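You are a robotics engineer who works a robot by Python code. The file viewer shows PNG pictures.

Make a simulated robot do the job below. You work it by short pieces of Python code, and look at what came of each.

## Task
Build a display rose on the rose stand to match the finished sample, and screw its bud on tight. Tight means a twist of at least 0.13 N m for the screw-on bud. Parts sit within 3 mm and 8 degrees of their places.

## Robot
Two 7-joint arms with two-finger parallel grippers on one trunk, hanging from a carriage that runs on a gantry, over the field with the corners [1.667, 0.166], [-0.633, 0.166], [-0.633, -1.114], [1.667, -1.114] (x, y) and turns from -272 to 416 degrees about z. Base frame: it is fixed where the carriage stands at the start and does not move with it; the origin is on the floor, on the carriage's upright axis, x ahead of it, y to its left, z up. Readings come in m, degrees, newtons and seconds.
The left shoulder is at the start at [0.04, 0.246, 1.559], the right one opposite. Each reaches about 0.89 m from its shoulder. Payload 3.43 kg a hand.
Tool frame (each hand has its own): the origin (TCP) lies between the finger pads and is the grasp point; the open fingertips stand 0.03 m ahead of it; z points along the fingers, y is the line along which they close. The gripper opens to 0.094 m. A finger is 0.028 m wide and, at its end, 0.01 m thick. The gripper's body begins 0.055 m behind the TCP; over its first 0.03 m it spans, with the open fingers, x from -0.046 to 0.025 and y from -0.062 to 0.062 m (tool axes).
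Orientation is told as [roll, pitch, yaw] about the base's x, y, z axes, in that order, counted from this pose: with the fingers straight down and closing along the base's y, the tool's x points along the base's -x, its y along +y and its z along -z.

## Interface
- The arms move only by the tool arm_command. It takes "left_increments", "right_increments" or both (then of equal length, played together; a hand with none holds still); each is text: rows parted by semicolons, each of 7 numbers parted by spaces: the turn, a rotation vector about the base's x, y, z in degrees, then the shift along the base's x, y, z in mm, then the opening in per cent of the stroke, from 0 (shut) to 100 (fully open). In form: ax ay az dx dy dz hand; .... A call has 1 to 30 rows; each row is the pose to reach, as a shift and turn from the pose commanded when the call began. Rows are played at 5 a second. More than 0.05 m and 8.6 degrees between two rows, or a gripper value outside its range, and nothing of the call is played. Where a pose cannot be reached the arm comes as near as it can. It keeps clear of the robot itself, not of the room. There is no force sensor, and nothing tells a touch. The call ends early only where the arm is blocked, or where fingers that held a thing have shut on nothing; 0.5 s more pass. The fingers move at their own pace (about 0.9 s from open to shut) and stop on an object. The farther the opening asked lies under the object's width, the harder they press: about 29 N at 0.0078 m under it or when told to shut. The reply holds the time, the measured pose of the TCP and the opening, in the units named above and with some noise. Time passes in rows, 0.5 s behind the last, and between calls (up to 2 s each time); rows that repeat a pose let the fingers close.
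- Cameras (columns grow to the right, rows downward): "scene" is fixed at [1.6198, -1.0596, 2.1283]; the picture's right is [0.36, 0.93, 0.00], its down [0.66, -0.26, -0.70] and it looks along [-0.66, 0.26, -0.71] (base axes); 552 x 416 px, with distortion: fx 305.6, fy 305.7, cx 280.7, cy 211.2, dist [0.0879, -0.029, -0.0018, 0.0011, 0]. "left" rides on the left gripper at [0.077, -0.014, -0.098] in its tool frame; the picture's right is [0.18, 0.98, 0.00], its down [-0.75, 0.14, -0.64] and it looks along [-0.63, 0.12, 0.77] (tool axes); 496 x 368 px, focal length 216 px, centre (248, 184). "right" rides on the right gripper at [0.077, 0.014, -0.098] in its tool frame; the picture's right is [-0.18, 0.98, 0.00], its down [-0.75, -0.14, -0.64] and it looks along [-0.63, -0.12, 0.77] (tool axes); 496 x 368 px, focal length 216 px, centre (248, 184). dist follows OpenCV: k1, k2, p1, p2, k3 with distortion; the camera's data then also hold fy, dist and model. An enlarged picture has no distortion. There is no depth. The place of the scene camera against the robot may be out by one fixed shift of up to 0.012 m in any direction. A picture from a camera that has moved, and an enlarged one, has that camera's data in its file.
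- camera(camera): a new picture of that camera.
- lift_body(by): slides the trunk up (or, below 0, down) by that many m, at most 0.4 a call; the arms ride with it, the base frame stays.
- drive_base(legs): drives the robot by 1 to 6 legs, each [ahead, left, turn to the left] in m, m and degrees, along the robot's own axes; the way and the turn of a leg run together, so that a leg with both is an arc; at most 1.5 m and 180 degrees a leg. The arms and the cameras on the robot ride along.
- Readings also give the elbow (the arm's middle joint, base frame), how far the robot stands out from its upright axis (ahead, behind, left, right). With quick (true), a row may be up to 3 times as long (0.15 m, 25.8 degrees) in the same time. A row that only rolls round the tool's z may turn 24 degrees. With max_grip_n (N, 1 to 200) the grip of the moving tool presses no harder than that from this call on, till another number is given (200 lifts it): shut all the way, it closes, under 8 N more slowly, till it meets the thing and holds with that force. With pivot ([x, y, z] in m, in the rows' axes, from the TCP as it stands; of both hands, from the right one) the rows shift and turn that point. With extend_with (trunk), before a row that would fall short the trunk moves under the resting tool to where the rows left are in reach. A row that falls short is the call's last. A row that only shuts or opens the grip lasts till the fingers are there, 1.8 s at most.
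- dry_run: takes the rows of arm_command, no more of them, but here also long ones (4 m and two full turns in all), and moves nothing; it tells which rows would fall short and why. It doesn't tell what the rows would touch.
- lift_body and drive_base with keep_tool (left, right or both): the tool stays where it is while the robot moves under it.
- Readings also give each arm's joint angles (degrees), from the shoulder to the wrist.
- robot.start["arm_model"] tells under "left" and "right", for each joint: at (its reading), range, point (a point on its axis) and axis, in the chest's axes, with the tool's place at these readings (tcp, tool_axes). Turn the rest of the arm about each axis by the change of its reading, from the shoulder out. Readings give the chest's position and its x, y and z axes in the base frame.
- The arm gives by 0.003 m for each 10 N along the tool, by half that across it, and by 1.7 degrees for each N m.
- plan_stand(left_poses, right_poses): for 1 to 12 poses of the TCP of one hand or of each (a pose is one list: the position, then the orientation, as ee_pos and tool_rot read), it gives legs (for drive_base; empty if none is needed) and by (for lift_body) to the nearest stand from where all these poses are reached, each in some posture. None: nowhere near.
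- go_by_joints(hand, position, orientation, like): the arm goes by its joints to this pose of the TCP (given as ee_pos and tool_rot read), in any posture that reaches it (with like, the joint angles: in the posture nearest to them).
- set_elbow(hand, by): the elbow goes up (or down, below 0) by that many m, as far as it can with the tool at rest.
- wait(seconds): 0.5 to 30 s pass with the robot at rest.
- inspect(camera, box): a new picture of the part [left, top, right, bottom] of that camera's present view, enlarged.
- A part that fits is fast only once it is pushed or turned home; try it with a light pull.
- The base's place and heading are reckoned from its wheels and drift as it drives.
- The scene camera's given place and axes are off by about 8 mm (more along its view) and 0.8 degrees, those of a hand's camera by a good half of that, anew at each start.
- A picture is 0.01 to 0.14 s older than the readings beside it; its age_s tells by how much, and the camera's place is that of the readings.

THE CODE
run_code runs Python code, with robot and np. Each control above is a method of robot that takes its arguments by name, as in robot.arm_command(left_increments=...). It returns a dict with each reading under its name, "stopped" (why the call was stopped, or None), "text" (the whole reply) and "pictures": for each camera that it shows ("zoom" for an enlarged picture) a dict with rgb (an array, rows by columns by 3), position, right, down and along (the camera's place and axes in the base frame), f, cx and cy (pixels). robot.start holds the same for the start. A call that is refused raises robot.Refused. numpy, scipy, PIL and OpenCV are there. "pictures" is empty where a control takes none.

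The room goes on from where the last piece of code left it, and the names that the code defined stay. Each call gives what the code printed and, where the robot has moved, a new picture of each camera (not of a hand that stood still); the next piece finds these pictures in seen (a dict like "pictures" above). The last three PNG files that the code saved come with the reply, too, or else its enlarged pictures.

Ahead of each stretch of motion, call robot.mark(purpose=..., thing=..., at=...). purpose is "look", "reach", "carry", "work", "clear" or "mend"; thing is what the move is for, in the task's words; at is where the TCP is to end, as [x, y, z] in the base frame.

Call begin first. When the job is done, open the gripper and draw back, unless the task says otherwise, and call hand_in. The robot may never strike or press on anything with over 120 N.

Request:
begin()

```text
The code runs in /workdir/runs/start0.
time: 0.0
left_ee_pos: [0.3051, 0.2451, 1.0802]
left_tool_rot: [0.0, 0.1, 0.0]
left_width: 0.0941
left_joint angles: [-21.5, 1.4, -1.5, 122.5, 3.7, -101.0, -1.8]
left_elbow: [-0.0585, 0.2533, 1.2329]
right_ee_pos: [0.558, -0.0735, 1.0415]
right_tool_rot: [0.0, 0.0, 0.0]
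right_width: 0.094
right_joint angles: [26.7, -8.3, -16.1, 60.4, -2.7, -88.3, 20.8]
right_elbow: [0.2144, -0.1883, 1.2731]
trunk travel left (down, up): [-0.712, 0.069]
robot x, y, heading: [0.0007, 0.0005, -0.2]
stands out: [0.608, 0.115, 0.308, 0.311]
chest position: [0.0001, 0.0005, 1.5584]
chest axes: [[1.0, 0.0, 0.0], [0.0, 1.0, 0.0], [0.0, 0.0, 1.0]]
at 0 s; pictures: scene, right, left
```

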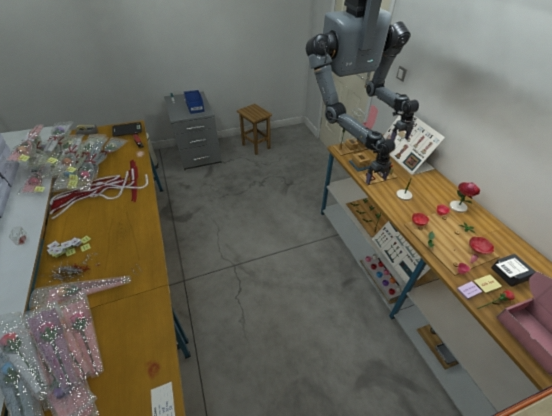

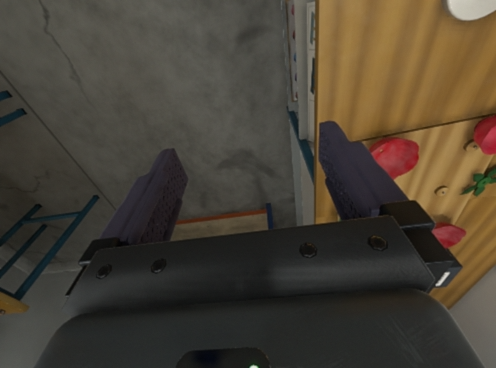

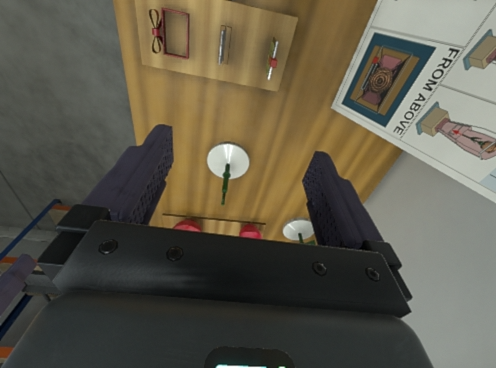

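```python
import json
from PIL import Image
print({k:v for k,v in robot.start.items() if k not in('pictures',)})
for k,p in robot.start['pictures'].items():
    print(k,{a:b for a,b in p.items() if a!='rgb'})
z=robot.inspect(camera='scene',box=[380,160,520,310])
print(z['text'])
print({a:b for a,b in z['pictures']['zoom'].items() if a!='rgb'},z['pictures']['zoom']['rgb'].shape)
```

```text
{'stopped': None, 'text': 'time: 0.0\nleft_ee_pos: [0.3051, 0.2451, 1.0802]\nleft_tool_rot: [0.0, 0.1, 0.0]\nleft_width: 0.0941\nleft_joint angles: [-21.5, 1.4, -1.5, 122.5, 3.7, -101.0, -1.8]\nleft_elbow: [-0.0585, 0.2533, 1.2329]\nright_ee_pos: [0.558, -0.0735, 1.0415]\nright_tool_rot: [0.0, 0.0, 0.0]\nright_width: 0.094\nright_joint angles: [26.7, -8.3, -16.1, 60.4, -2.7, -88.3, 20.8]\nright_elbow: [0.2144, -0.1883, 1.2731]\ntrunk travel left (down, up): [-0.712, 0.069]\nrobot x, y, heading: [0.0007, 0.0005, -0.2]\nstands out: [0.608, 0.115, 0.308, 0.311]\nchest position: [0.0001, 0.0005, 1.5584]\nchest axes: [[1.0, 0.0, 0.0], [0.0, 1.0, 0.0], [0.0, 0.0, 1.0]]', 'time': 0.0, 'left_ee_pos': [0.3051, 0.2451, 1.0802], 'left_tool_rot': [0.0, 0.1, 0.0], 'left_width': 0.0941, 'left_joint angles': [-21.5, 1.4, -1.5, 122.5, 3.7, -101.0, -1.8], 'left_elbow': [-0.0585, 0.2533, 1.2329], 'right_ee_pos': [0.558, -0.0735, 1.0415], 'right_tool_rot': [0.0, 0.0, 0.0], 'right_width': 0.094, 'right_joint angles': [26.7, -8.3, -16.1, 60.4, -2.7, -88.3, 20.8], 'right_elbow': [0.2144, -0.1883, 1.2731], 'trunk travel left (down, up)': [-0.712, 0.069], 'robot x, y, heading': [0.0007, 0.0005, -0.2], 'stands out': [0.608, 0.115, 0.308, 0.311], 'chest position': [0.0001, 0.0005, 1.5584], 'chest axes': [[1.0, 0.0, 0.0], [0.0, 1.0, 0.0], [0.0, 0.0, 1.0]], 'arm_model': {'left': {'at': [-21.53, 1.35, -1.49, 122.5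, 3.71, -100.97, -1.76], 'range': [[-66.0, 170.0], [-23.0, 147.0], [-147.0, 147.0], [2.0, 144.0], [-84.0, 84.0], [-115.0, 115.0], [-172.0, 172.0]], 'point': [[0.04, 0.1732, 0.0], [0.04, 0.2462, 0.0], [0.0027, 0.2486, -0.0945], [-0.0552, 0.2533, -0.3265], [0.2285, 0.2437, -0.3035], [0.3052, 0.2461, -0.2886], [0.3051, 0.2461, -0.3436]], 'axis': [[0.0, -1.0, 0.0], [0.9303, 0.0, -0.3669], [0.3668, -0.0236, 0.93], [-0.0329, -0.9994, -0.0123], [-0.1902, -0.0059, 0.9817], [0.0307, -0.9995, 0.0], [0.0001, 0.0, 1.0]], 'slides': [False, False, False, False, False, False, False], 'tcp': [0.3051, 0.2461, -0.4786], 'tool_axes': [[-1.0, 0.0001, 0.0001], [0.0001, 1.0, 0.0], [-0.0001, 0.0, -1.0]]}, 'right': {'at': [26.74, -8.3, -16.15, 60.36, -2.7, -88.26, 20.82], 'range': [[-66.0, 170.0], [-23.0, 147.0], [-147.0, 147.0], [2.0, 144.0], [-84.0, 84.0], [-115.0, 115.0], [-172.0, 172.0]], 'point': [[0.04, -0.1732, 0.0], [0.04, -0.2462, 0.0], [0.0853, -0.2315, -0.0898], [0.2171, -0.1886, -0.2847], [0.4851, -0.101, -0.3246], [0.5581, -0.0733, -0.3269], [0.5581, -0.0733, -0.3819]], 'axis': [[0.0, -1.0, 0.0], [-0.8931, 0.0, -0.4499], [0.4452, 0.1444, -0.8837], [0.3108, -0.9505, 0.0012], [-0.0284, -0.0106, -0.9995], [0.3553, -0.9348, -0.0002], [-0.0001, 0.0002, -1.0]], 'slides': [False, False, False, False, False, False, False], 'tcp': [0.5581, -0.0733, -0.5169], 'tool_axes': [[-1.0, 0.0001, 0.0001], [0.0001, 1.0, 0.0002], [-0.0001, 0.0002, -1.0]]}}}
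scene {'position': array([ 1.6198, -1.0596,  2.1283]), 'right': array([0.3631, 0.9318, 0.    ]), 'down': array([ 0.6616, -0.2578, -0.7042]), 'along': array([-0.6561,  0.2557, -0.71  ]), 'f': 305.6, 'cx': 280.7, 'cy': 211.2, 'fy': 305.7, 'dist': array([ 0.0879, -0.029 , -0.0018,  0.0011,  0.    ]), 'model': 'radial', 'age_s': 0.113}
right {'position': array([ 0.4818, -0.0588,  1.1404]), 'right': array([ 0.1854,  0.9827, -0.0021]), 'down': array([ 0.7535, -0.1408,  0.6422]), 'along': array([ 0.6307, -0.1206, -0.7666]), 'f': 216.1, 'cx': 248.0, 'cy': 184.0, 'age_s': 0.049}
left {'position': array([0.2283, 0.231 , 1.1783]), 'right': array([-1.849e-01,  9.827e-01,  1.000e-04]), 'down': array([0.7527, 0.1416, 0.643 ]), 'along': array([ 0.6318,  0.1191, -0.7659]), 'f': 216.1, 'cx': 248.0, 'cy': 184.0, 'age_s': 0.04}
2.82 times; it has an f, cx and cy of its own
{'position': array([ 1.6198, -1.0596,  2.1283]), 'right': array([0.3631, 0.9318, 0.    ]), 'down': array([ 0.6616, -0.2578, -0.7042]), 'along': array([-0.6561,  0.2557, -0.71  ]), 'f': 862.8, 'cx': -185.9, 'cy': 142.5, 'age_s': 0.113} (417, 552, 3)
at 0 s; pictures: 002_zoom.png
```

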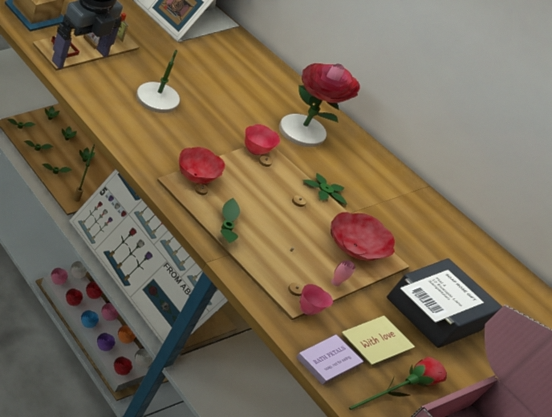

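```python
import cv2
Z={}
def zoom(cam,box,name=None,scale=None):
    z=robot.inspect(camera=cam,box=box)['pictures']['zoom']
    if name:
        Z[name]=z
        im=Image.fromarray(z['rgb'])
        if scale: im=im.resize((int(im.width*scale),int(im.height*scale)),Image.LANCZOS)
        im.save(name+'.png')
    return z
zoom('scene',[438,170,498,220],'s_sample',2)
zoom('scene',[380,165,440,215],'s_stem',2)
zoom('scene',[402,195,502,282],'s_parts',2)
for n in Z: print(n,{a:b for a,b in Z[n].items() if a!='rgb'},Z[n]['rgb'].shape)
```

```text
s_sample {'position': array([ 1.6198, -1.0596,  2.1283]), 'right': array([0.3631, 0.9318, 0.    ]), 'down': array([ 0.6616, -0.2578, -0.7042]), 'along': array([-0.6561,  0.2557, -0.71  ]), 'f': 2610.8, 'cx': -1275.5, 'cy': 342.4, 'age_s': 0.113} (417, 552, 3)
s_stem {'position': array([ 1.6198, -1.0596,  2.1283]), 'right': array([0.3631, 0.9318, 0.    ]), 'down': array([ 0.6616, -0.2578, -0.7042]), 'along': array([-0.6561,  0.2557, -0.71  ]), 'f': 2577.5, 'cx': -795.0, 'cy': 384.5, 'age_s': 0.113} (417, 552, 3)
s_parts {'position': array([ 1.6198, -1.0596,  2.1283]), 'right': array([0.3631, 0.9318, 0.    ]), 'down': array([ 0.6616, -0.2578, -0.7042]), 'along': array([-0.6561,  0.2557, -0.71  ]), 'f': 1489.1, 'cx': -534.0, 'cy': 77.4, 'age_s': 0.113} (417, 552, 3)
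at 0 s; pictures: s_sample.png, s_stem.png, s_parts.png
```

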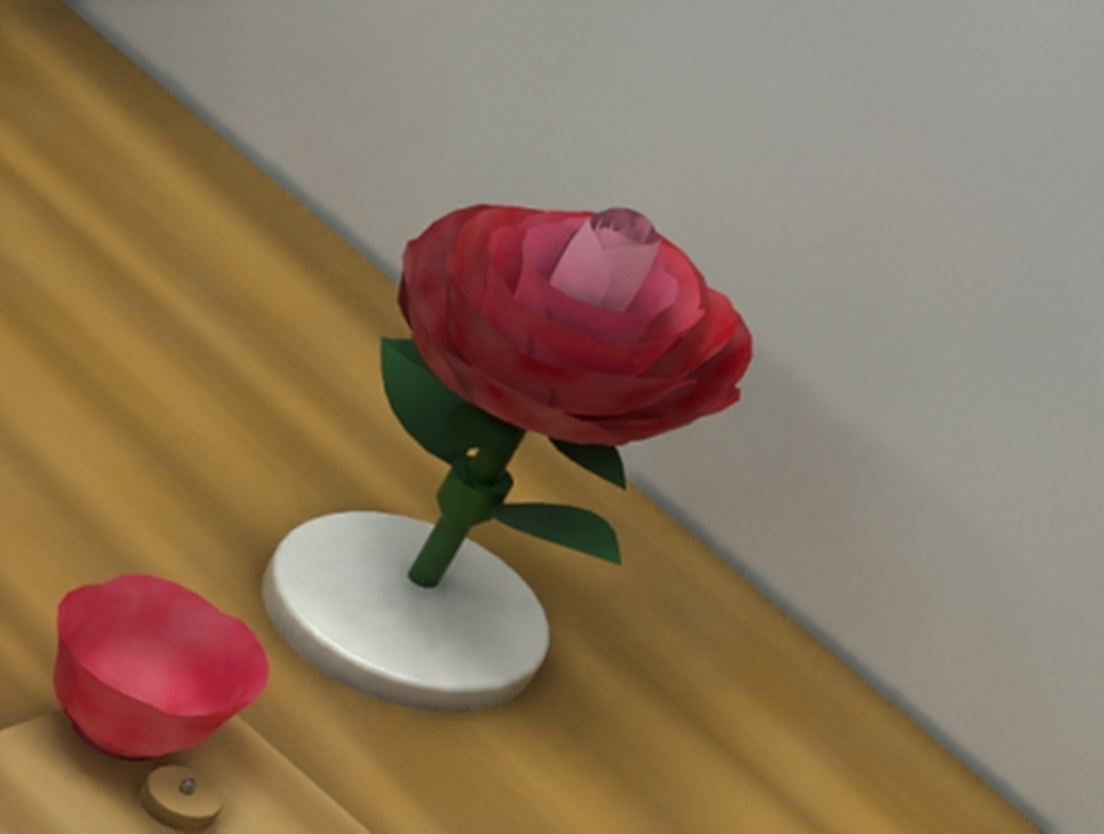

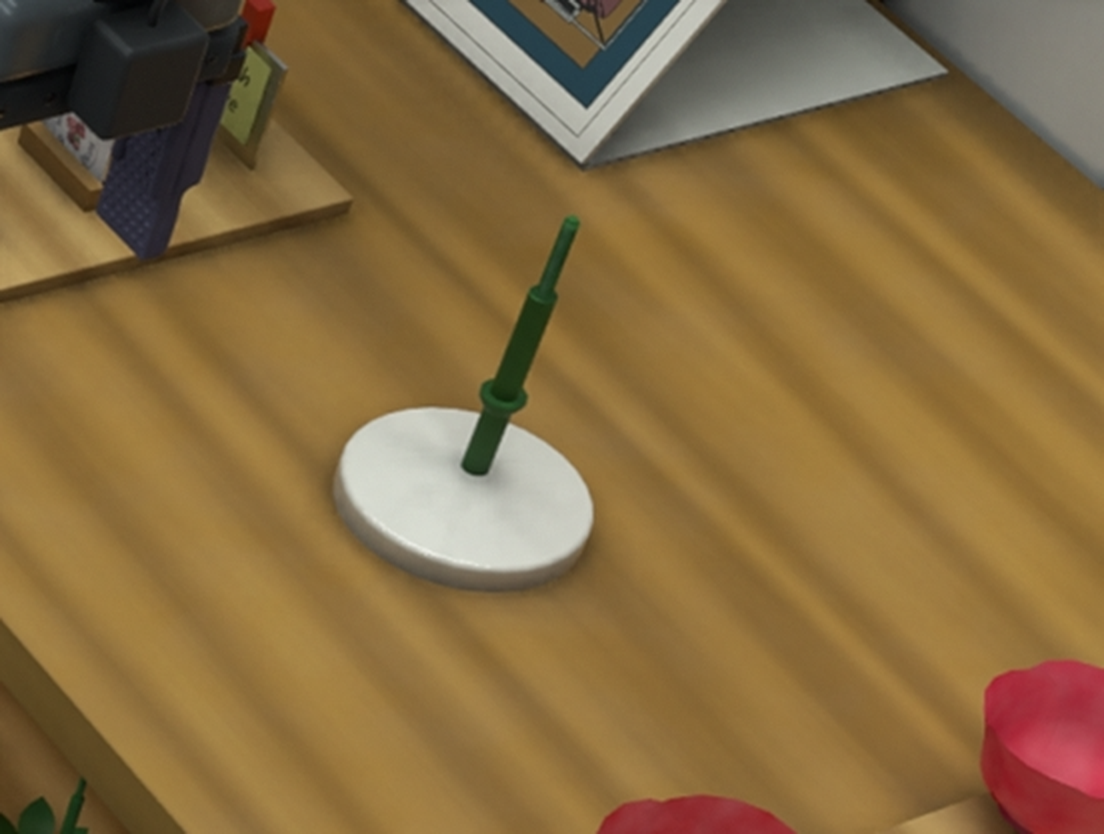

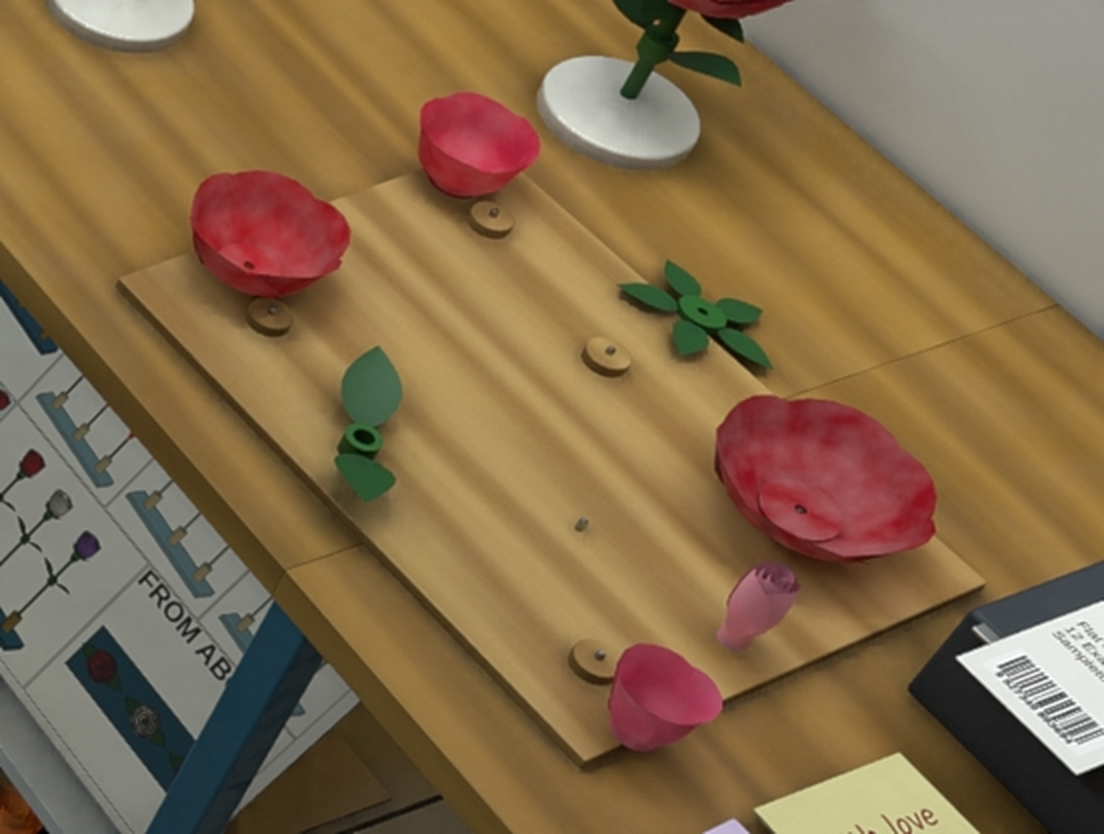

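```python
zoom('scene',[405,205,450,252],'s_p1',2)
zoom('scene',[448,232,498,280],'s_p2',2)
zoom('scene',[432,198,482,240],'s_p3',2)
```

```text
at 0 s; pictures: s_p1.png, s_p2.png, s_p3.png
```

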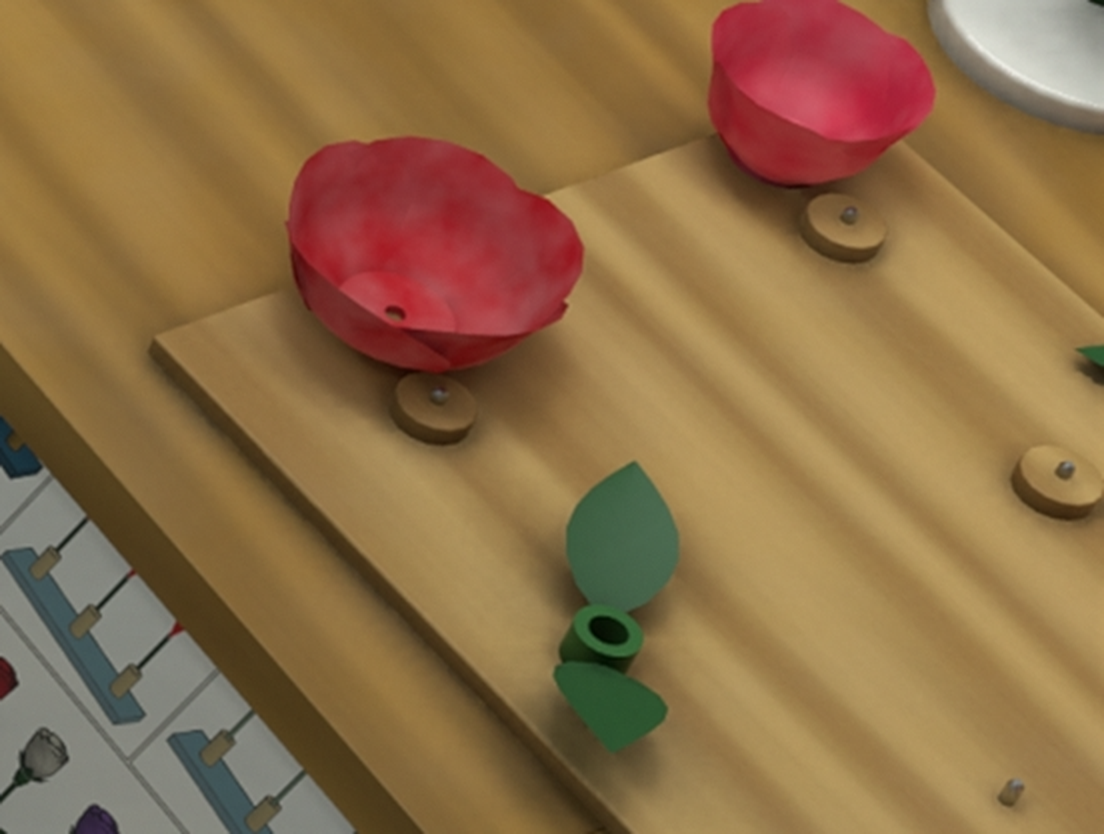

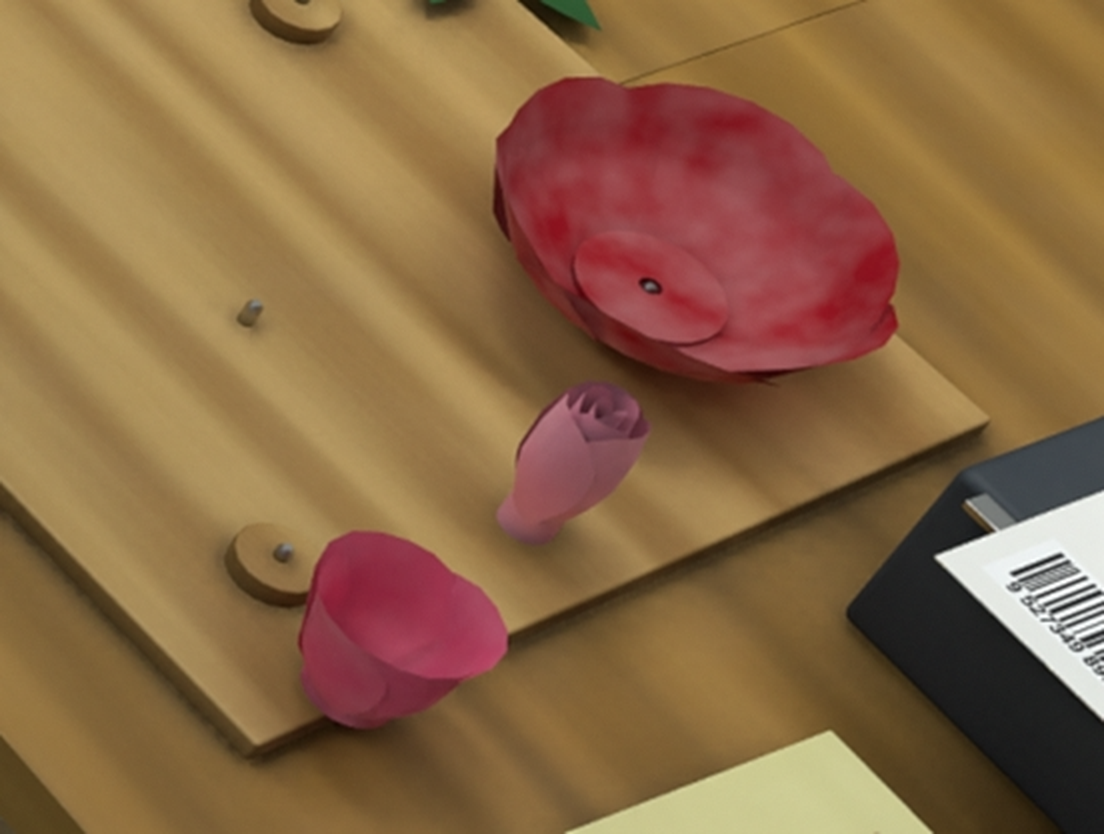

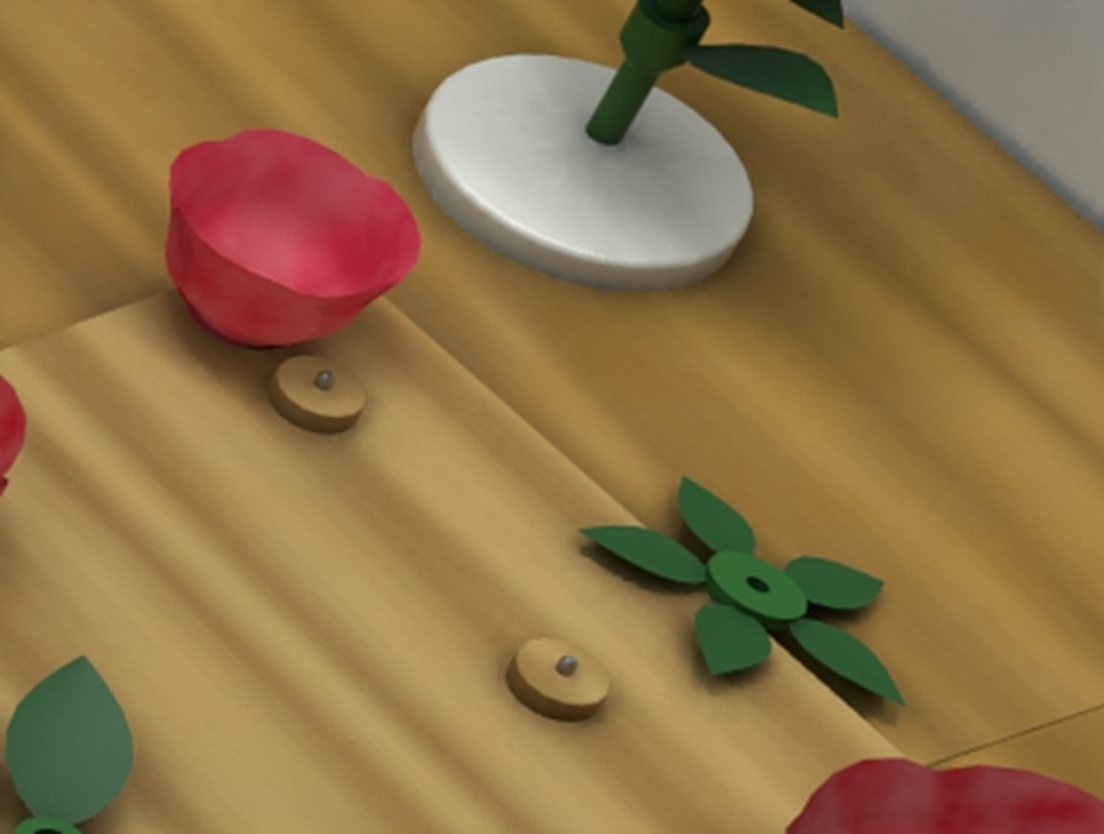

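```python
zoom('left',[180,125,280,225],'l_stem',2)
zoom('right',[356,100,496,260],'r_parts',2)
zoom('left',[160,190,340,260],'l_parts',2)
```

```text
at 0 s; pictures: l_stem.png, r_parts.png, l_parts.png
```

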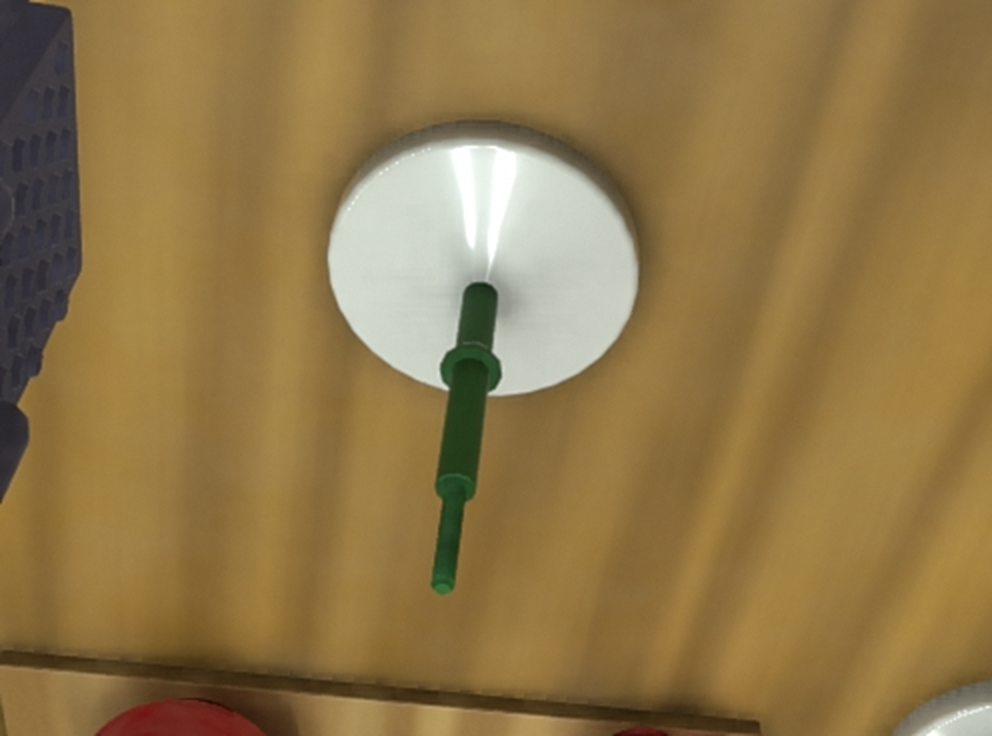

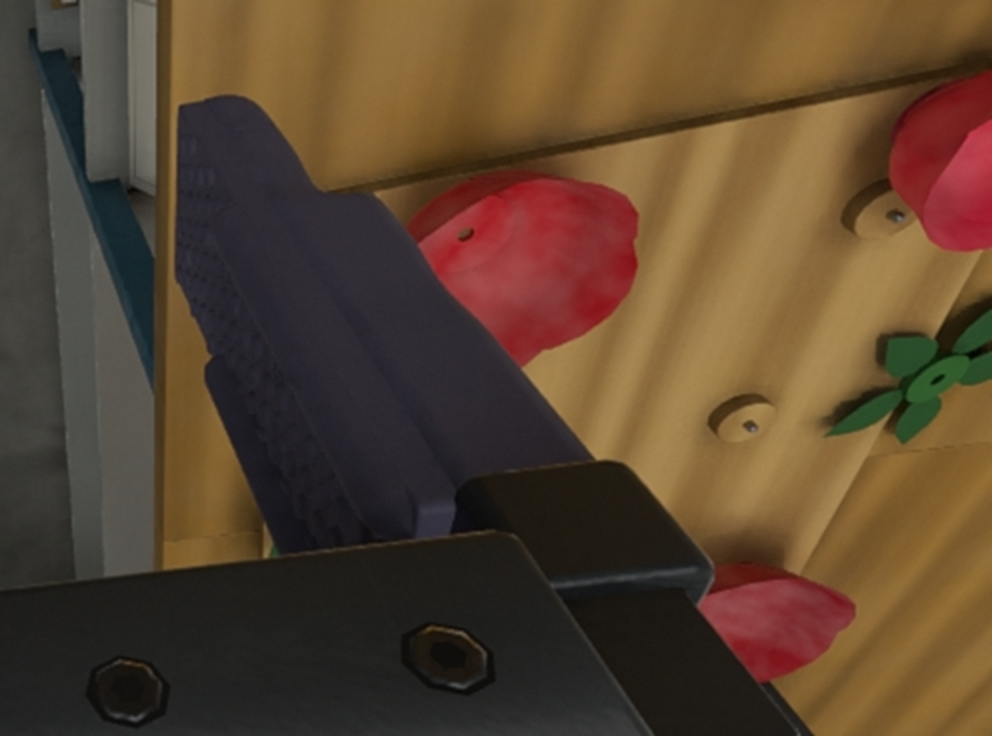

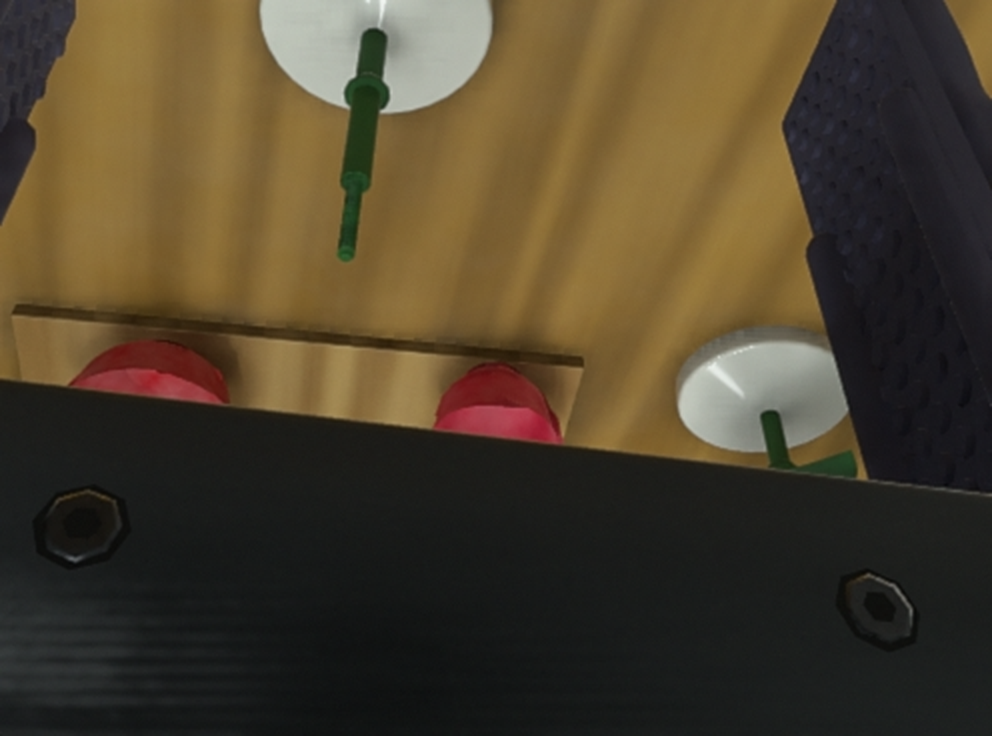

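```python
def ray(p,u,v,s=1):
    u=u/s; v=v/s
    d=p['along']+p['right']*(u-p['cx'])/p['f']+p['down']*(v-p['cy'])/p.get('fy',p['f'])
    return np.array(p['position'],float),d/np.linalg.norm(d)
def tri(*rays):
    A=np.zeros((3,3));b=np.zeros(3)
    for o,d in rays:
        M=np.eye(3)-np.outer(d,d);A+=M;b+=M@o
    x=np.linalg.solve(A,b)
    return x,[round(float(np.linalg.norm(np.cross(x-o,d)))*1000,1) for o,d in rays]
def onz(r,z):
    o,d=r; return o+d*(z-o[2])/d[2]
def proj(p,X,s=1):
    q=np.asarray(X,float)-p['position']
    w=q@p['along']
    return np.stack([(p['cx']+p['f']*(q@p['right'])/w)*s,(p['cy']+p.get('fy',p['f'])*(q@p['down'])/w)*s],-1)
np.set_printoptions(precision=4,suppress=True,linewidth=150)
for n,a,b in [('tip',(572,220),(442,588)),('shoulder',(542,294),(455,488)),('flange',(503,396),(470,369)),('root',(475,468),(481,293))]:
    print(n,tri(ray(Z['s_stem'],*a,2),ray(Z['l_stem'],*b,2)))
print('sample root',tri(ray(Z['s_sample'],424,578,2),ray(Z['l_parts'],770,415,2)))
print('board c1',tri(ray(Z['s_p1'],155,338,2),ray(Z['l_parts'],13,316,2)))
print('pin calyx',tri(ray(Z['s_p3'],567,661,2),ray(Z['r_parts'],753,427,2)))
print('pin c3',tri(ray(Z['s_p3'],325,377,2),ray(Z['r_parts'],900,217,2)))
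print('calyx hole',tri(ray(Z['s_p3'],758,584,2),ray(Z['r_parts'],937,380,2)))
print('c2 hole',tri(ray(Z['s_p1'],395,313,2),ray(Z['r_parts'],465,234,2)))
```

```text
tip (array([0.5124, 0.2387, 0.9038]), [1.0, 1.0])
shoulder (array([0.5119, 0.2387, 0.8676]), [0.8, 0.8])
flange (array([0.5118, 0.2387, 0.8164]), [0.8, 0.8])
root (array([0.5114, 0.239 , 0.7787]), [0.7, 0.7])
sample root (array([0.7204, 0.4806, 0.7769]), [1.2, 1.2])
board c1 (array([0.7283, 0.0771, 0.7655]), [0.7, 0.7])
pin calyx (array([0.8872, 0.3129, 0.7756]), [3.0, 3.0])
pin c3 (array([0.7707, 0.3283, 0.775 ]), [2.8, 2.8])
calyx hole (array([0.8791, 0.3961, 0.7673]), [3.3, 3.3])
c2 hole (array([0.7503, 0.1567, 0.7697]), [1.5, 1.5])
at 0 s; pictures: none, as the robot has not moved
```

```python
def size(p,X,px,s=2):
    return px/s*((np.asarray(X)-p['position'])@p['along'])/p['f']
L=Z['l_stem']
print('pin d',size(L,[.5124,.2387,.9],23),'stem d',size(L,[.512,.2387,.865],39),'flange d',size(L,[.512,.2387,.816],61),'base',size(L,[.512,.2387,.775],308))
zb=0.765
for n,pic,uv,z in [('leaf top','s_p1',(608,630),zb+.016),('leaf tipA','s_p1',(635,461),zb+.02),('leaf tipB','s_p1',(616,752),zb+.02),
  ('c1 hole','s_p2',(651,286),0.775),('bud base','s_p2',(527,525),zb+0.003),('c4 base','s_p2',(350,690),zb),('c3 base','s_p3',(250,305),zb),
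  ('pin c4','s_p2',(284,550),.775),('pin leaf','s_p2',(254,305),.775),('board c2','s_p2',(252,748),zb),('board c3','s_p2',(988,423),zb),('pin c2','s_p1',(439,393),.775)]:
    print(n,onz(ray(Z[pic],*uv,2),z))
# sample heights along its axis
S=Z['s_sample']
for z in np.arange(0.76,0.96,0.01): print(round(z,3),proj(S,[.7204,.4806,z],2))
for z in np.arange(0.76,0.83,0.01): print('bud',round(z,3),proj(Z['s_p2'],np.r_[onz(ray(Z['s_p2'],527,525,2),.768)[:2],z],2))
zoom('scene',[330,100,460,200],'s_left',2)
zoom('scene',[448,183,476,208],'s_sample2',2)
zoom('left',[275,210,325,250],'l_sample',2)
```

```text
pin d 0.0056908793285552605 stem d 0.010300825348924935 flange d 0.01755079988683516 base 0.0946977427385892
leaf top [0.8931 0.1186 0.781 ]
leaf tipA [0.8417 0.1708 0.785 ]
leaf tipB [0.9352 0.0846 0.785 ]
c1 hole [1.0241 0.3208 0.775 ]
bud base [1.0778 0.2222 0.768 ]
c4 base [1.1036 0.1311 0.765 ]
c3 base [0.7329 0.3346 0.765 ]
pin c4 [1.0611 0.1406 0.775 ]
pin leaf [0.9849 0.1994 0.775 ]
board c2 [1.1089 0.0895 0.765 ]
board c3 [1.0986 0.3866 0.765 ]
pin c2 [0.7886 0.1401 0.775 ]
0.76 [409.2839 608.563 ]
0.77 [420.0717 589.4122]
0.78 [430.9383 570.1213]
0.79 [441.8848 550.6889]
0.8 [452.9119 531.1132]
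0.81 [464.0206 511.3927]
0.82 [475.2118 491.5259]
0.83 [486.4863 471.511 ]
0.84 [497.8452 451.3464]
0.85 [509.2893 431.0304]
0.86 [520.8197 410.5613]
0.87 [532.4373 389.9375]
0.88 [544.1431 369.157 ]
0.89 [555.9381 348.2181]
0.9 [567.8234 327.1191]
0.91 [579.7999 305.858 ]
0.92 [591.8688 284.4329]
0.93 [604.0311 262.8421]
0.94 [616.2879 241.0835]
0.95 [628.6402 219.1552]
bud 0.76 [516.2985 540.5292]
bud 0.77 [530.4303 521.1659]
bud 0.78 [544.6844 501.635 ]
bud 0.79 [559.0624 481.9344]
bud 0.8 [573.5659 462.0617]
bud 0.81 [588.1967 442.0148]
bud 0.82 [602.9562 421.7913]
at 0 s; pictures: s_left.png, s_sample2.png, l_sample.png
```

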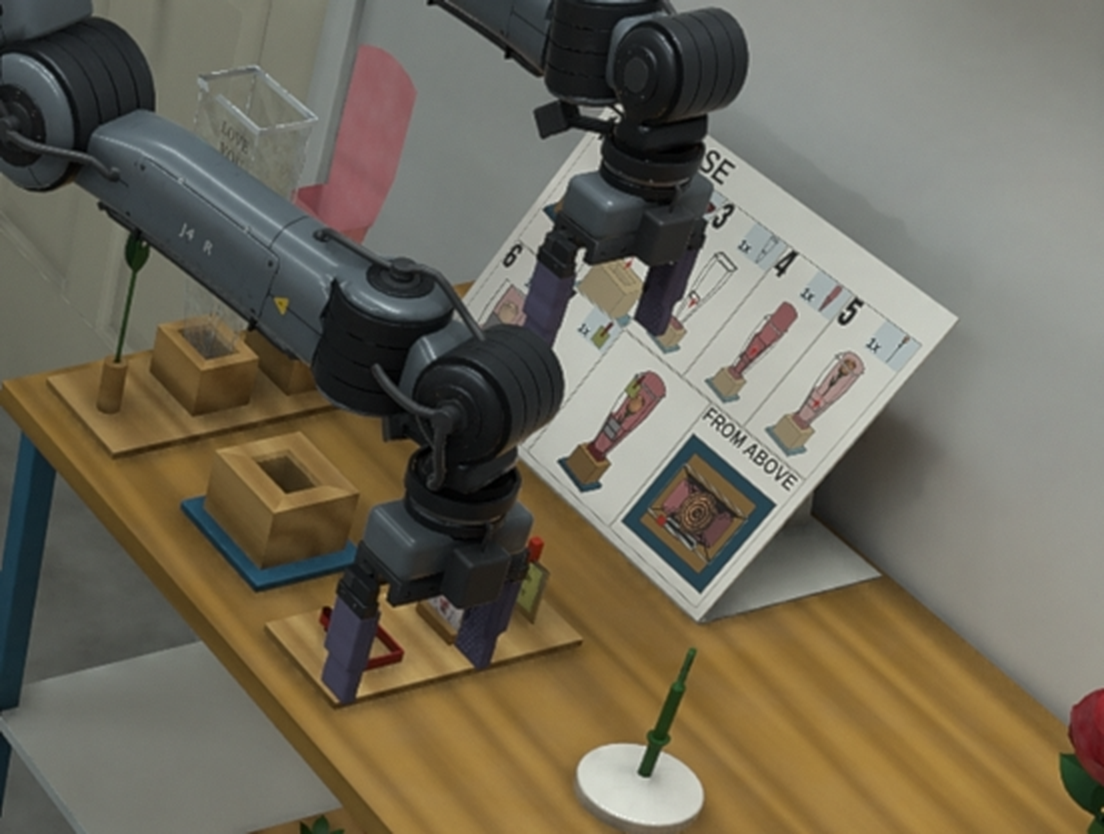

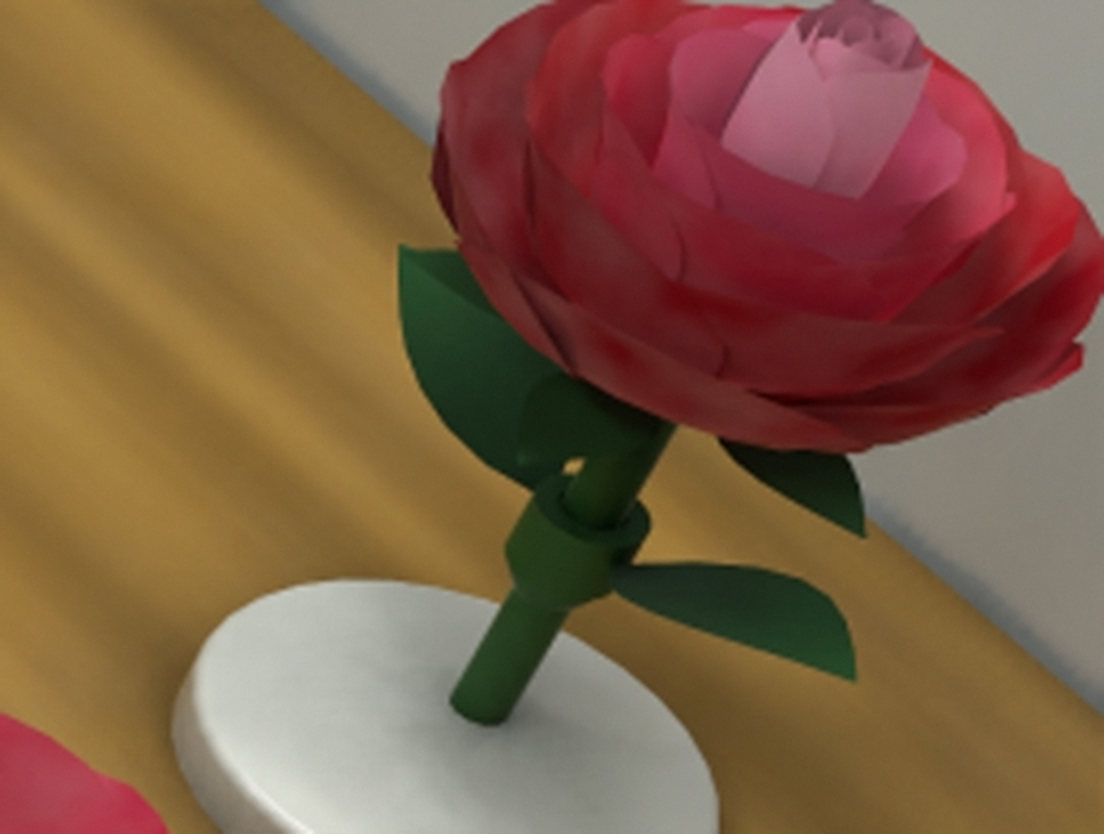

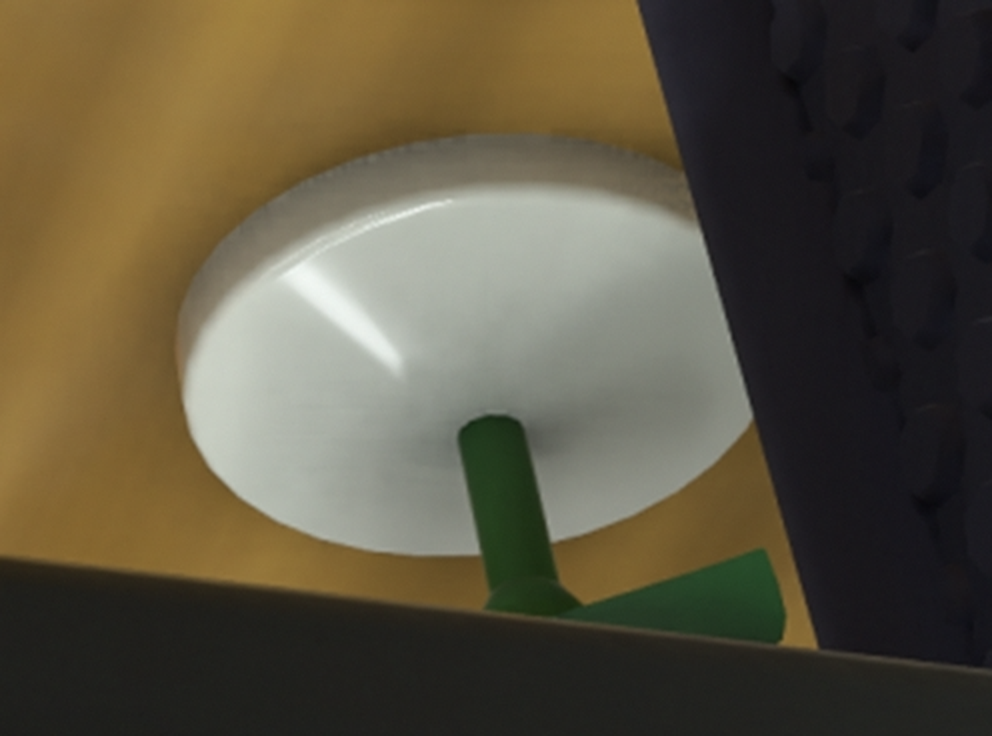

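```python
from scipy.optimize import least_squares
from scipy.spatial.transform import Rotation as Rot
def fitrim(pic,pts,xy,z0):
    def res(q):
        P=np.array([onz(ray(Z[pic],*uv,2),q[1]) for uv in pts])
        return np.linalg.norm(P[:,:2]-xy,axis=1)-q[0]
    r=least_squares(res,[.04,z0]); return r.x,np.round(r.fun*1000,1)
print('c1',fitrim('s_p2',[(498,140),(560,80),(690,88),(790,125),(865,200),(898,270),(880,345),(760,370),(620,325),(520,230)],[1.0241,.3208],.8))
print('c2',fitrim('s_p1',[(290,215),(320,150),(410,138),(490,165),(560,210),(582,265),(540,325),(440,335),(350,300)],[.7503,.1567],.8))
print('c3',fitrim('s_p3',[(172,170),(250,131),(330,150),(400,200),(419,245),(380,290),(310,297),(220,260),(175,205)],[.7329,.3346],.8))
print('c4',fitrim('s_p2',[(322,570),(355,532),(420,548),(480,590),(507,645),(470,677),(400,668),(335,625)],[1.1036,.1311],.8))
print(robot.plan_stand(right_poses=[[.512,.239,.95,0,0,90],[1.1,.13,.8,0,0,90],[.88,.4,.79,0,0,90],[1.02,.32,.8,0,0,90]],left_poses=[[.45,.2,.85,0,0,90]]))
print(robot.plan_stand(right_poses=[[1.1,.9,.95,0,0,90]],left_poses=[[.6,.9,.95,0,0,90]]))
for uv in [(958,318),(703,622),(615,105)]: print(onz(ray(Z['s_left'],*uv,2),.757),onz(ray(Z['s_left'],*uv,2),1.0))
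print('edge',onz(ray(Z['s_parts'],285,570,2),.757))
```

```text
c1 (array([0.0578, 0.8077]), array([ 0.2,  1.7, -0.5,  1.9, -1.9, -1.8,  0.8,  0.1,  0.4, -1. ]))
c2 (array([0.046 , 0.8059]), array([-0.4,  1.3, -0.1, -2. ,  1.3,  0.5, -0.6, -0.3,  0.3]))
c3 (array([0.0355, 0.8039]), array([ 1.1,  1.4, -0.3, -0.9, -0.7, -1. ,  0.3,  0.1,  0.1]))
c4 (array([0.0248, 0.8077]), array([-0.8,  2. , -1.2, -1.2,  1.4,  0.4, -0.9,  0.2]))
{'stopped': None, 'text': 'legs: [[0.45, 0.15, 0.0], [0.0, 0.0, 60.0]]\nby: -0.2', 'legs': [[0.45, 0.15, 0.0], [0.0, 0.0, 60.0]], 'by': -0.2, 'pictures': {}}
{'stopped': None, 'text': 'legs: None\nby: None', 'legs': None, 'by': None, 'pictures': {}}
[0.0533 0.9626 0.757 ] [0.3309 0.6042 1.    ]
[0.3522 0.4278 0.757 ] [0.5769 0.1642 1.    ]
[-0.4237  0.9151  0.757 ] [-0.0616  0.5651  1.    ]
edge [0.9429 0.0316 0.757 ]
at 0 s; pictures: scene
```

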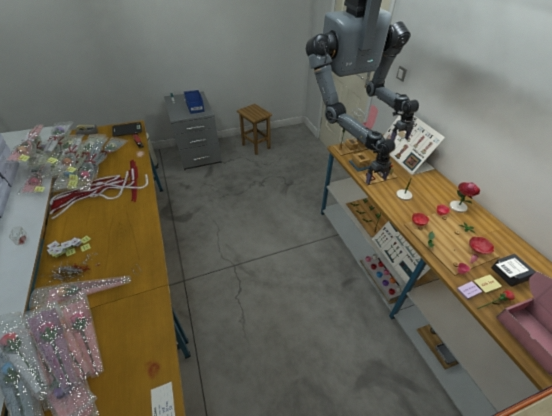

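```python
AM=robot.start['arm_model']
R0=np.diag([-1.,1,-1])
def Rtool(rpy): return Rot.from_euler('xyz',rpy,degrees=True).as_matrix()@R0
def rpy_of(R): return Rot.from_matrix(R@R0).as_euler('xyz',degrees=True)
def rv(v): return Rot.from_rotvec(np.radians(np.asarray(v,float))).as_matrix()
def fk(h,q,full=False):
    m=AM[h];R=np.eye(3);t=np.zeros(3);pts=[]
    for i in range(7):
        a=np.array(m['axis'][i]);a/=np.linalg.norm(a);p=np.array(m['point'][i])
        pts.append(R@p+t)
        Ri=rv(a*(q[i]-m['at'][i])); t=t+R@(p-Ri@p); R=R@Ri
    P=R@np.array(m['tcp'])+t; RR=R@np.array(m['tool_axes']).T
    return (P,RR,np.array(pts)) if full else (P,RR)
def ik(h,P,R,base,q0=None):
    Rb=rv([0,0,base[3]]);Pc=Rb.T@(np.array(P)-np.array(base[:3]));Rc=Rb.T@R
    rg=np.array(AM[h]['range']);q0=np.array([20,20,0,80,0,-80,0.]) if q0 is None else np.array(q0,float)
    q0=np.clip(q0,rg[:,0]+4,rg[:,1]-4)
    def res(q):
        p,r=fk(h,q)
        return np.r_[(p-Pc)*1000,np.degrees(Rot.from_matrix(r@Rc.T).as_rotvec())*3,0.3*((q-rg.mean(1))/(rg[:,1]-rg[:,0])*2)**3]
    r=least_squares(res,q0,bounds=(rg[:,0]+3,rg[:,1]-3),max_nfev=60)
    return np.round(r.x),round(float(np.linalg.norm(r.fun[:6])),1)
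for base in [(0.62,-0.15,1.36,90),(0.6,-0.18,1.32,90),(0.55,-0.12,1.36,75)]:
    print(base)
    for n,P,r in [('stem hi',[.512,.239,.98],[0,0,110]),('stem lo',[.512,.239,.85],[0,0,110]),('c4',[1.1,.13,.82],[0,0,90]),('calyx',[.88,.4,.79],[0,0,90]),('c1',[1.02,.27,.81],[40,0,0]),('c1b',[1.08,.32,.81],[40,0,90]),('leaf',[.893,.119,.8],[0,0,137])]:
        print('  ',n,ik('right',P,Rtool(r),base))
    print('   L',ik('left',[.42,.16,.9],Rtool([0,-50,40]),base),ik('left',[.5,.23,.81],Rtool([0,-60,40]),base))
```

```text
(0.62, -0.15, 1.36, 90)
   stem hi (array([  15.,  -15.,  -43.,   92.,    0., -112.,   25.]), 4.1)
   stem lo (array([ 13., -13., -44.,  76.,  -0., -94.,  26.]), 0.0)
   c4 (array([ -8.,  -4.,  37., 102.,  24., -94., -62.]), 0.0)
   calyx (array([ 25.,   7.,  -1.,  56., -37., -79.,  35.]), 0.0)
   c1 (array([-13.,  -3.,  33.,  97., -34., -43.,  91.]), 0.0)
   c1b (array([ 36.,  19.,  66.,  27., -40., -97., -15.]), 0.0)
   leaf (array([-27.,  -2.,   1., 113.,  20., -86., -69.]), 0.0)
   L (array([-35.,  38.,  -2., 122., -38., -16.,  23.]), 0.0) (array([-16.,  26., -20.,  96., -28.,  -5.,   8.]), 0.0)
(0.6, -0.18, 1.32, 90)
   stem hi (array([  17.,  -14.,  -39.,   96.,   -0., -112.,   21.]), 20.7)
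   stem lo (array([  16.,  -12.,  -44.,   79.,   17., -100.,    8.]), 0.0)
   c4 (array([  -3.,   -2.,   41.,  103.,    6., -100.,  -47.]), 0.0)
   calyx (array([ 30.,   6.,   4.,  55., -34., -84.,  28.]), 0.0)
   c1 (array([ -2.,  -9.,  45.,  98., -41., -54.,  84.]), 0.0)
   c1b (array([  40.,   18.,   62.,   32.,  -18., -102.,  -32.]), 0.0)
   leaf (array([-21.,   5.,  -3., 115.,  38., -95., -81.]), 0.0)
   L (array([-27.,  41.,  -5., 127., -41., -22.,  32.]), 0.0) (array([-13.,  24., -18., 100., -32., -12.,  11.]), 0.0)
(0.55, -0.12, 1.36, 75)
   stem hi (array([  11.,  -14.,  -50.,   97.,    0., -112.,   17.]), 8.0)
   stem lo (array([  9., -11., -52.,  80.,   6., -95.,  12.]), 0.0)
   c4 (array([  3.,   1.,  36.,  90., -13., -93., -38.]), 0.0)
   calyx (array([ 35.,   2., -11.,  41., -28., -74.,  20.]), 0.0)
   c1 (array([ -2.,   3.,  26.,  85., -40., -44.,  89.]), 0.0)
   c1b (array([ 50.,  18.,  45.,  10.,  -0., -85., -51.]), 23.0)
   leaf (array([-19.,  -1.,   3., 108.,   7., -89., -72.]), 0.0)
   L (array([-51.,  50., -18., 131.,   3., -18.,  19.]), 0.0) (array([-29.,  28., -23., 104.,  -6.,  -5.,   9.]), 0.0)
at 0 s; pictures: none, as the robot has not moved
```

```python
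for base in [(0.58,-0.10,1.44,90),(0.56,-0.12,1.41,90),(0.6,-0.10,1.42,100)]:
    print(base)
    for n,P,r in [('stem hi',[.512,.239,.99],[0,0,110]),('stem lo',[.512,.239,.85],[0,0,110]),('c4',[1.1,.13,.82],[0,0,90]),('calyx',[.88,.4,.79],[0,0,90]),('c1',[1.02,.25,.82],[40,0,0]),('c1 put',[.56,.19,.95],[40,0,45]),('c2',[.78,.11,.82],[30,0,45]),('leaf',[.893,.119,.8],[0,0,137]),('leaf hi',[.893,.119,.95],[0,0,137])]:
        print('  ',n,ik('right',P,Rtool(r),base))
    print('   L',ik('left',[.42,.16,.9],Rtool([0,-50,40]),base),ik('left',[.5,.23,.81],Rtool([0,-60,40]),base))
print('sample leaf tip',tri(ray(Z['s_sample2'],856,680,2),ray(Z['l_sample'],765,549,2)))
print('sample leaf tip2',tri(ray(Z['s_sample2'],400,245,2),ray(Z['l_sample'],765,549,2)))
for z in [.82,.83,.84,.85]:
    a=onz(ray(Z['s_sample2'],856,680,2),z)-[.7204,.4806,0];b=onz(ray(Z['s_sample2'],400,245,2),z)-[.7204,.4806,0]
    print(z,a,b,np.degrees(np.arctan2(a[1],a[0])),np.degrees(np.arctan2(b[1],b[0])))
```

```text
(0.58, -0.1, 1.44, 90)
   stem hi (array([   9.,   -3.,  -54.,   98.,   20., -107.,   14.]), 0.0)
   stem lo (array([ 12.,  -4., -45.,  72., -40., -81.,  65.]), 0.0)
   c4 (array([-12.,   5.,  51.,  84., -53., -74.,   2.]), 0.0)
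   calyx (array([ 20.,  11.,  -4.,  50., -30., -67.,  28.]), 0.0)
   c1 (array([-12.,  -7.,  49.,  85., -41., -34.,  77.]), 0.0)
   c1 put (array([-17.,  20., -47., 117.,   4., -51.,  91.]), 0.0)
   c2 (array([-41.,  16.,  -2., 106., -30., -32.,  83.]), 0.0)
   leaf (array([-29.,  19.,   3., 100., -43., -64.,  -0.]), 0.0)
   leaf hi (array([-34.,   6.,  -1., 128.,  46., -96., -89.]), 0.0)
   L (array([-32.,  44., -27., 113., -13., -11.,  14.]), 0.0) (array([-14.,  24., -33.,  82., -15.,   4.,   3.]), 0.0)
(0.56, -0.12, 1.41, 90)
   stem hi (array([  11.,   -2.,  -50.,  101.,   20., -111.,   11.]), 0.0)
   stem lo (array([  7.,  -5., -39.,  80., -25., -89.,  44.]), 0.0)
   c4 (array([ -4.,   1.,  58.,  87., -43., -84., -15.]), 0.0)
   calyx (array([ 22.,  11.,   0.,  51., -33., -70.,  28.]), 0.0)
   c1 (array([ -1., -12.,  63.,  87., -48., -46.,  69.]), 0.0)
   c1 put (array([-18.,  19., -39., 121.,  -7., -55.,  96.]), 0.0)
   c2 (array([-38.,  -0.,  16., 109., -49., -41.,  76.]), 0.0)
   leaf (array([-26.,   5.,  19., 103., -49., -73., -14.]), 0.0)
   leaf hi (array([ -31.,    8.,    3.,  130.,   42., -103.,  -86.]), 0.0)
   L (array([-30.,  42., -25., 118., -17., -18.,  16.]), 0.0) (array([-14.,  22., -32.,  87., -17.,  -2.,   3.]), 0.0)
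(0.6, -0.1, 1.42, 100)
   stem hi (array([   9.,    0.,  -49.,  104.,   19., -111.,   21.]), 0.0)
   stem lo (array([  5.,  -2., -37.,  83., -28., -88.,  56.]), 0.0)
   c4 (array([ -9.,  -7.,  73.,  94., -48., -81., -15.]), 0.0)
   calyx (array([  7.,   9.,  12.,  68., -31., -75.,  26.]), 0.0)
   c1 (array([-18., -12.,  58.,  94., -45., -33.,  83.]), 0.0)
   c1 put (array([-19.,  22., -49., 122.,  20., -53.,  87.]), 0.0)
   c2 (array([-50.,  -0.,  10., 112., -32., -34.,  75.]), 0.0)
   leaf (array([-39.,  11.,  13., 108., -41., -64.,  -2.]), 0.0)
   leaf hi (array([-43.,   3.,   3., 136.,  53., -95., -89.]), 0.0)
   L (array([-22.,  43., -27., 113., -27., -14.,  16.]), 0.0) (array([ -9.,  21., -32.,  82., -27.,  -0.,  -1.]), 0.0)
sample leaf tip (array([0.7449, 0.5419, 0.7796]), [4.9, 4.9])
sample leaf tip2 (array([0.6571, 0.4859, 0.843 ]), [1.2, 1.2])
0.82 [0.0492 0.0206 0.82  ] [-0.0801  0.031   0.82  ] 22.6988186413178 158.82653834128882
0.83 [0.0557 0.0086 0.83  ] [-0.0726  0.019   0.83  ] 8.82440093940109 165.32794151120362
0.84 [ 0.0622 -0.0033  0.84  ] [-0.0651  0.007   0.84  ] -3.0235239693993137 173.86807368297966
0.85 [ 0.0687 -0.0152  0.85  ] [-0.0576 -0.005   0.85  ] -12.489989771956575 -175.02270583960262
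at 0 s; pictures: none, as the robot has not moved
```

```python
robot.mark(purpose='reach',thing='leaf pair of the display rose',at=[0.893,0.119,0.80])
r=robot.drive_base(legs=[[0.2553,-0.1613,45]])
print(r['text'])
```

```text
time: 2.5
left_ee_pos: [0.3375, 0.3364, 1.0805]
left_tool_rot: [0.1, 0.0, 44.0]
left_width: 0.0941
left_joint angles: [-21.5, 1.3, -1.5, 122.5, 3.7, -101.0, -1.8]
left_elbow: [0.0727, 0.0883, 1.23]
right_ee_pos: [0.741, 0.282, 1.0411]
right_tool_rot: [0.0, 0.0, 44.1]
right_width: 0.094
right_joint angles: [26.7, -8.3, -16.2, 60.3, -2.7, -88.3, 20.8]
right_elbow: [0.5755, -0.034, 1.2752]
trunk travel left (down, up): [-0.712, 0.069]
robot x, y, heading: [0.2888, -0.0531, 44.1]
stands out: [0.608, 0.116, 0.308, 0.311]
chest position: [0.2888, -0.0536, 1.5586]
chest axes: [[0.7182, 0.6959, -0.0002], [-0.6959, 0.7182, 0.0001], [0.0002, 0.0, 1.0]]
at 3 s; pictures: scene, right, left
```

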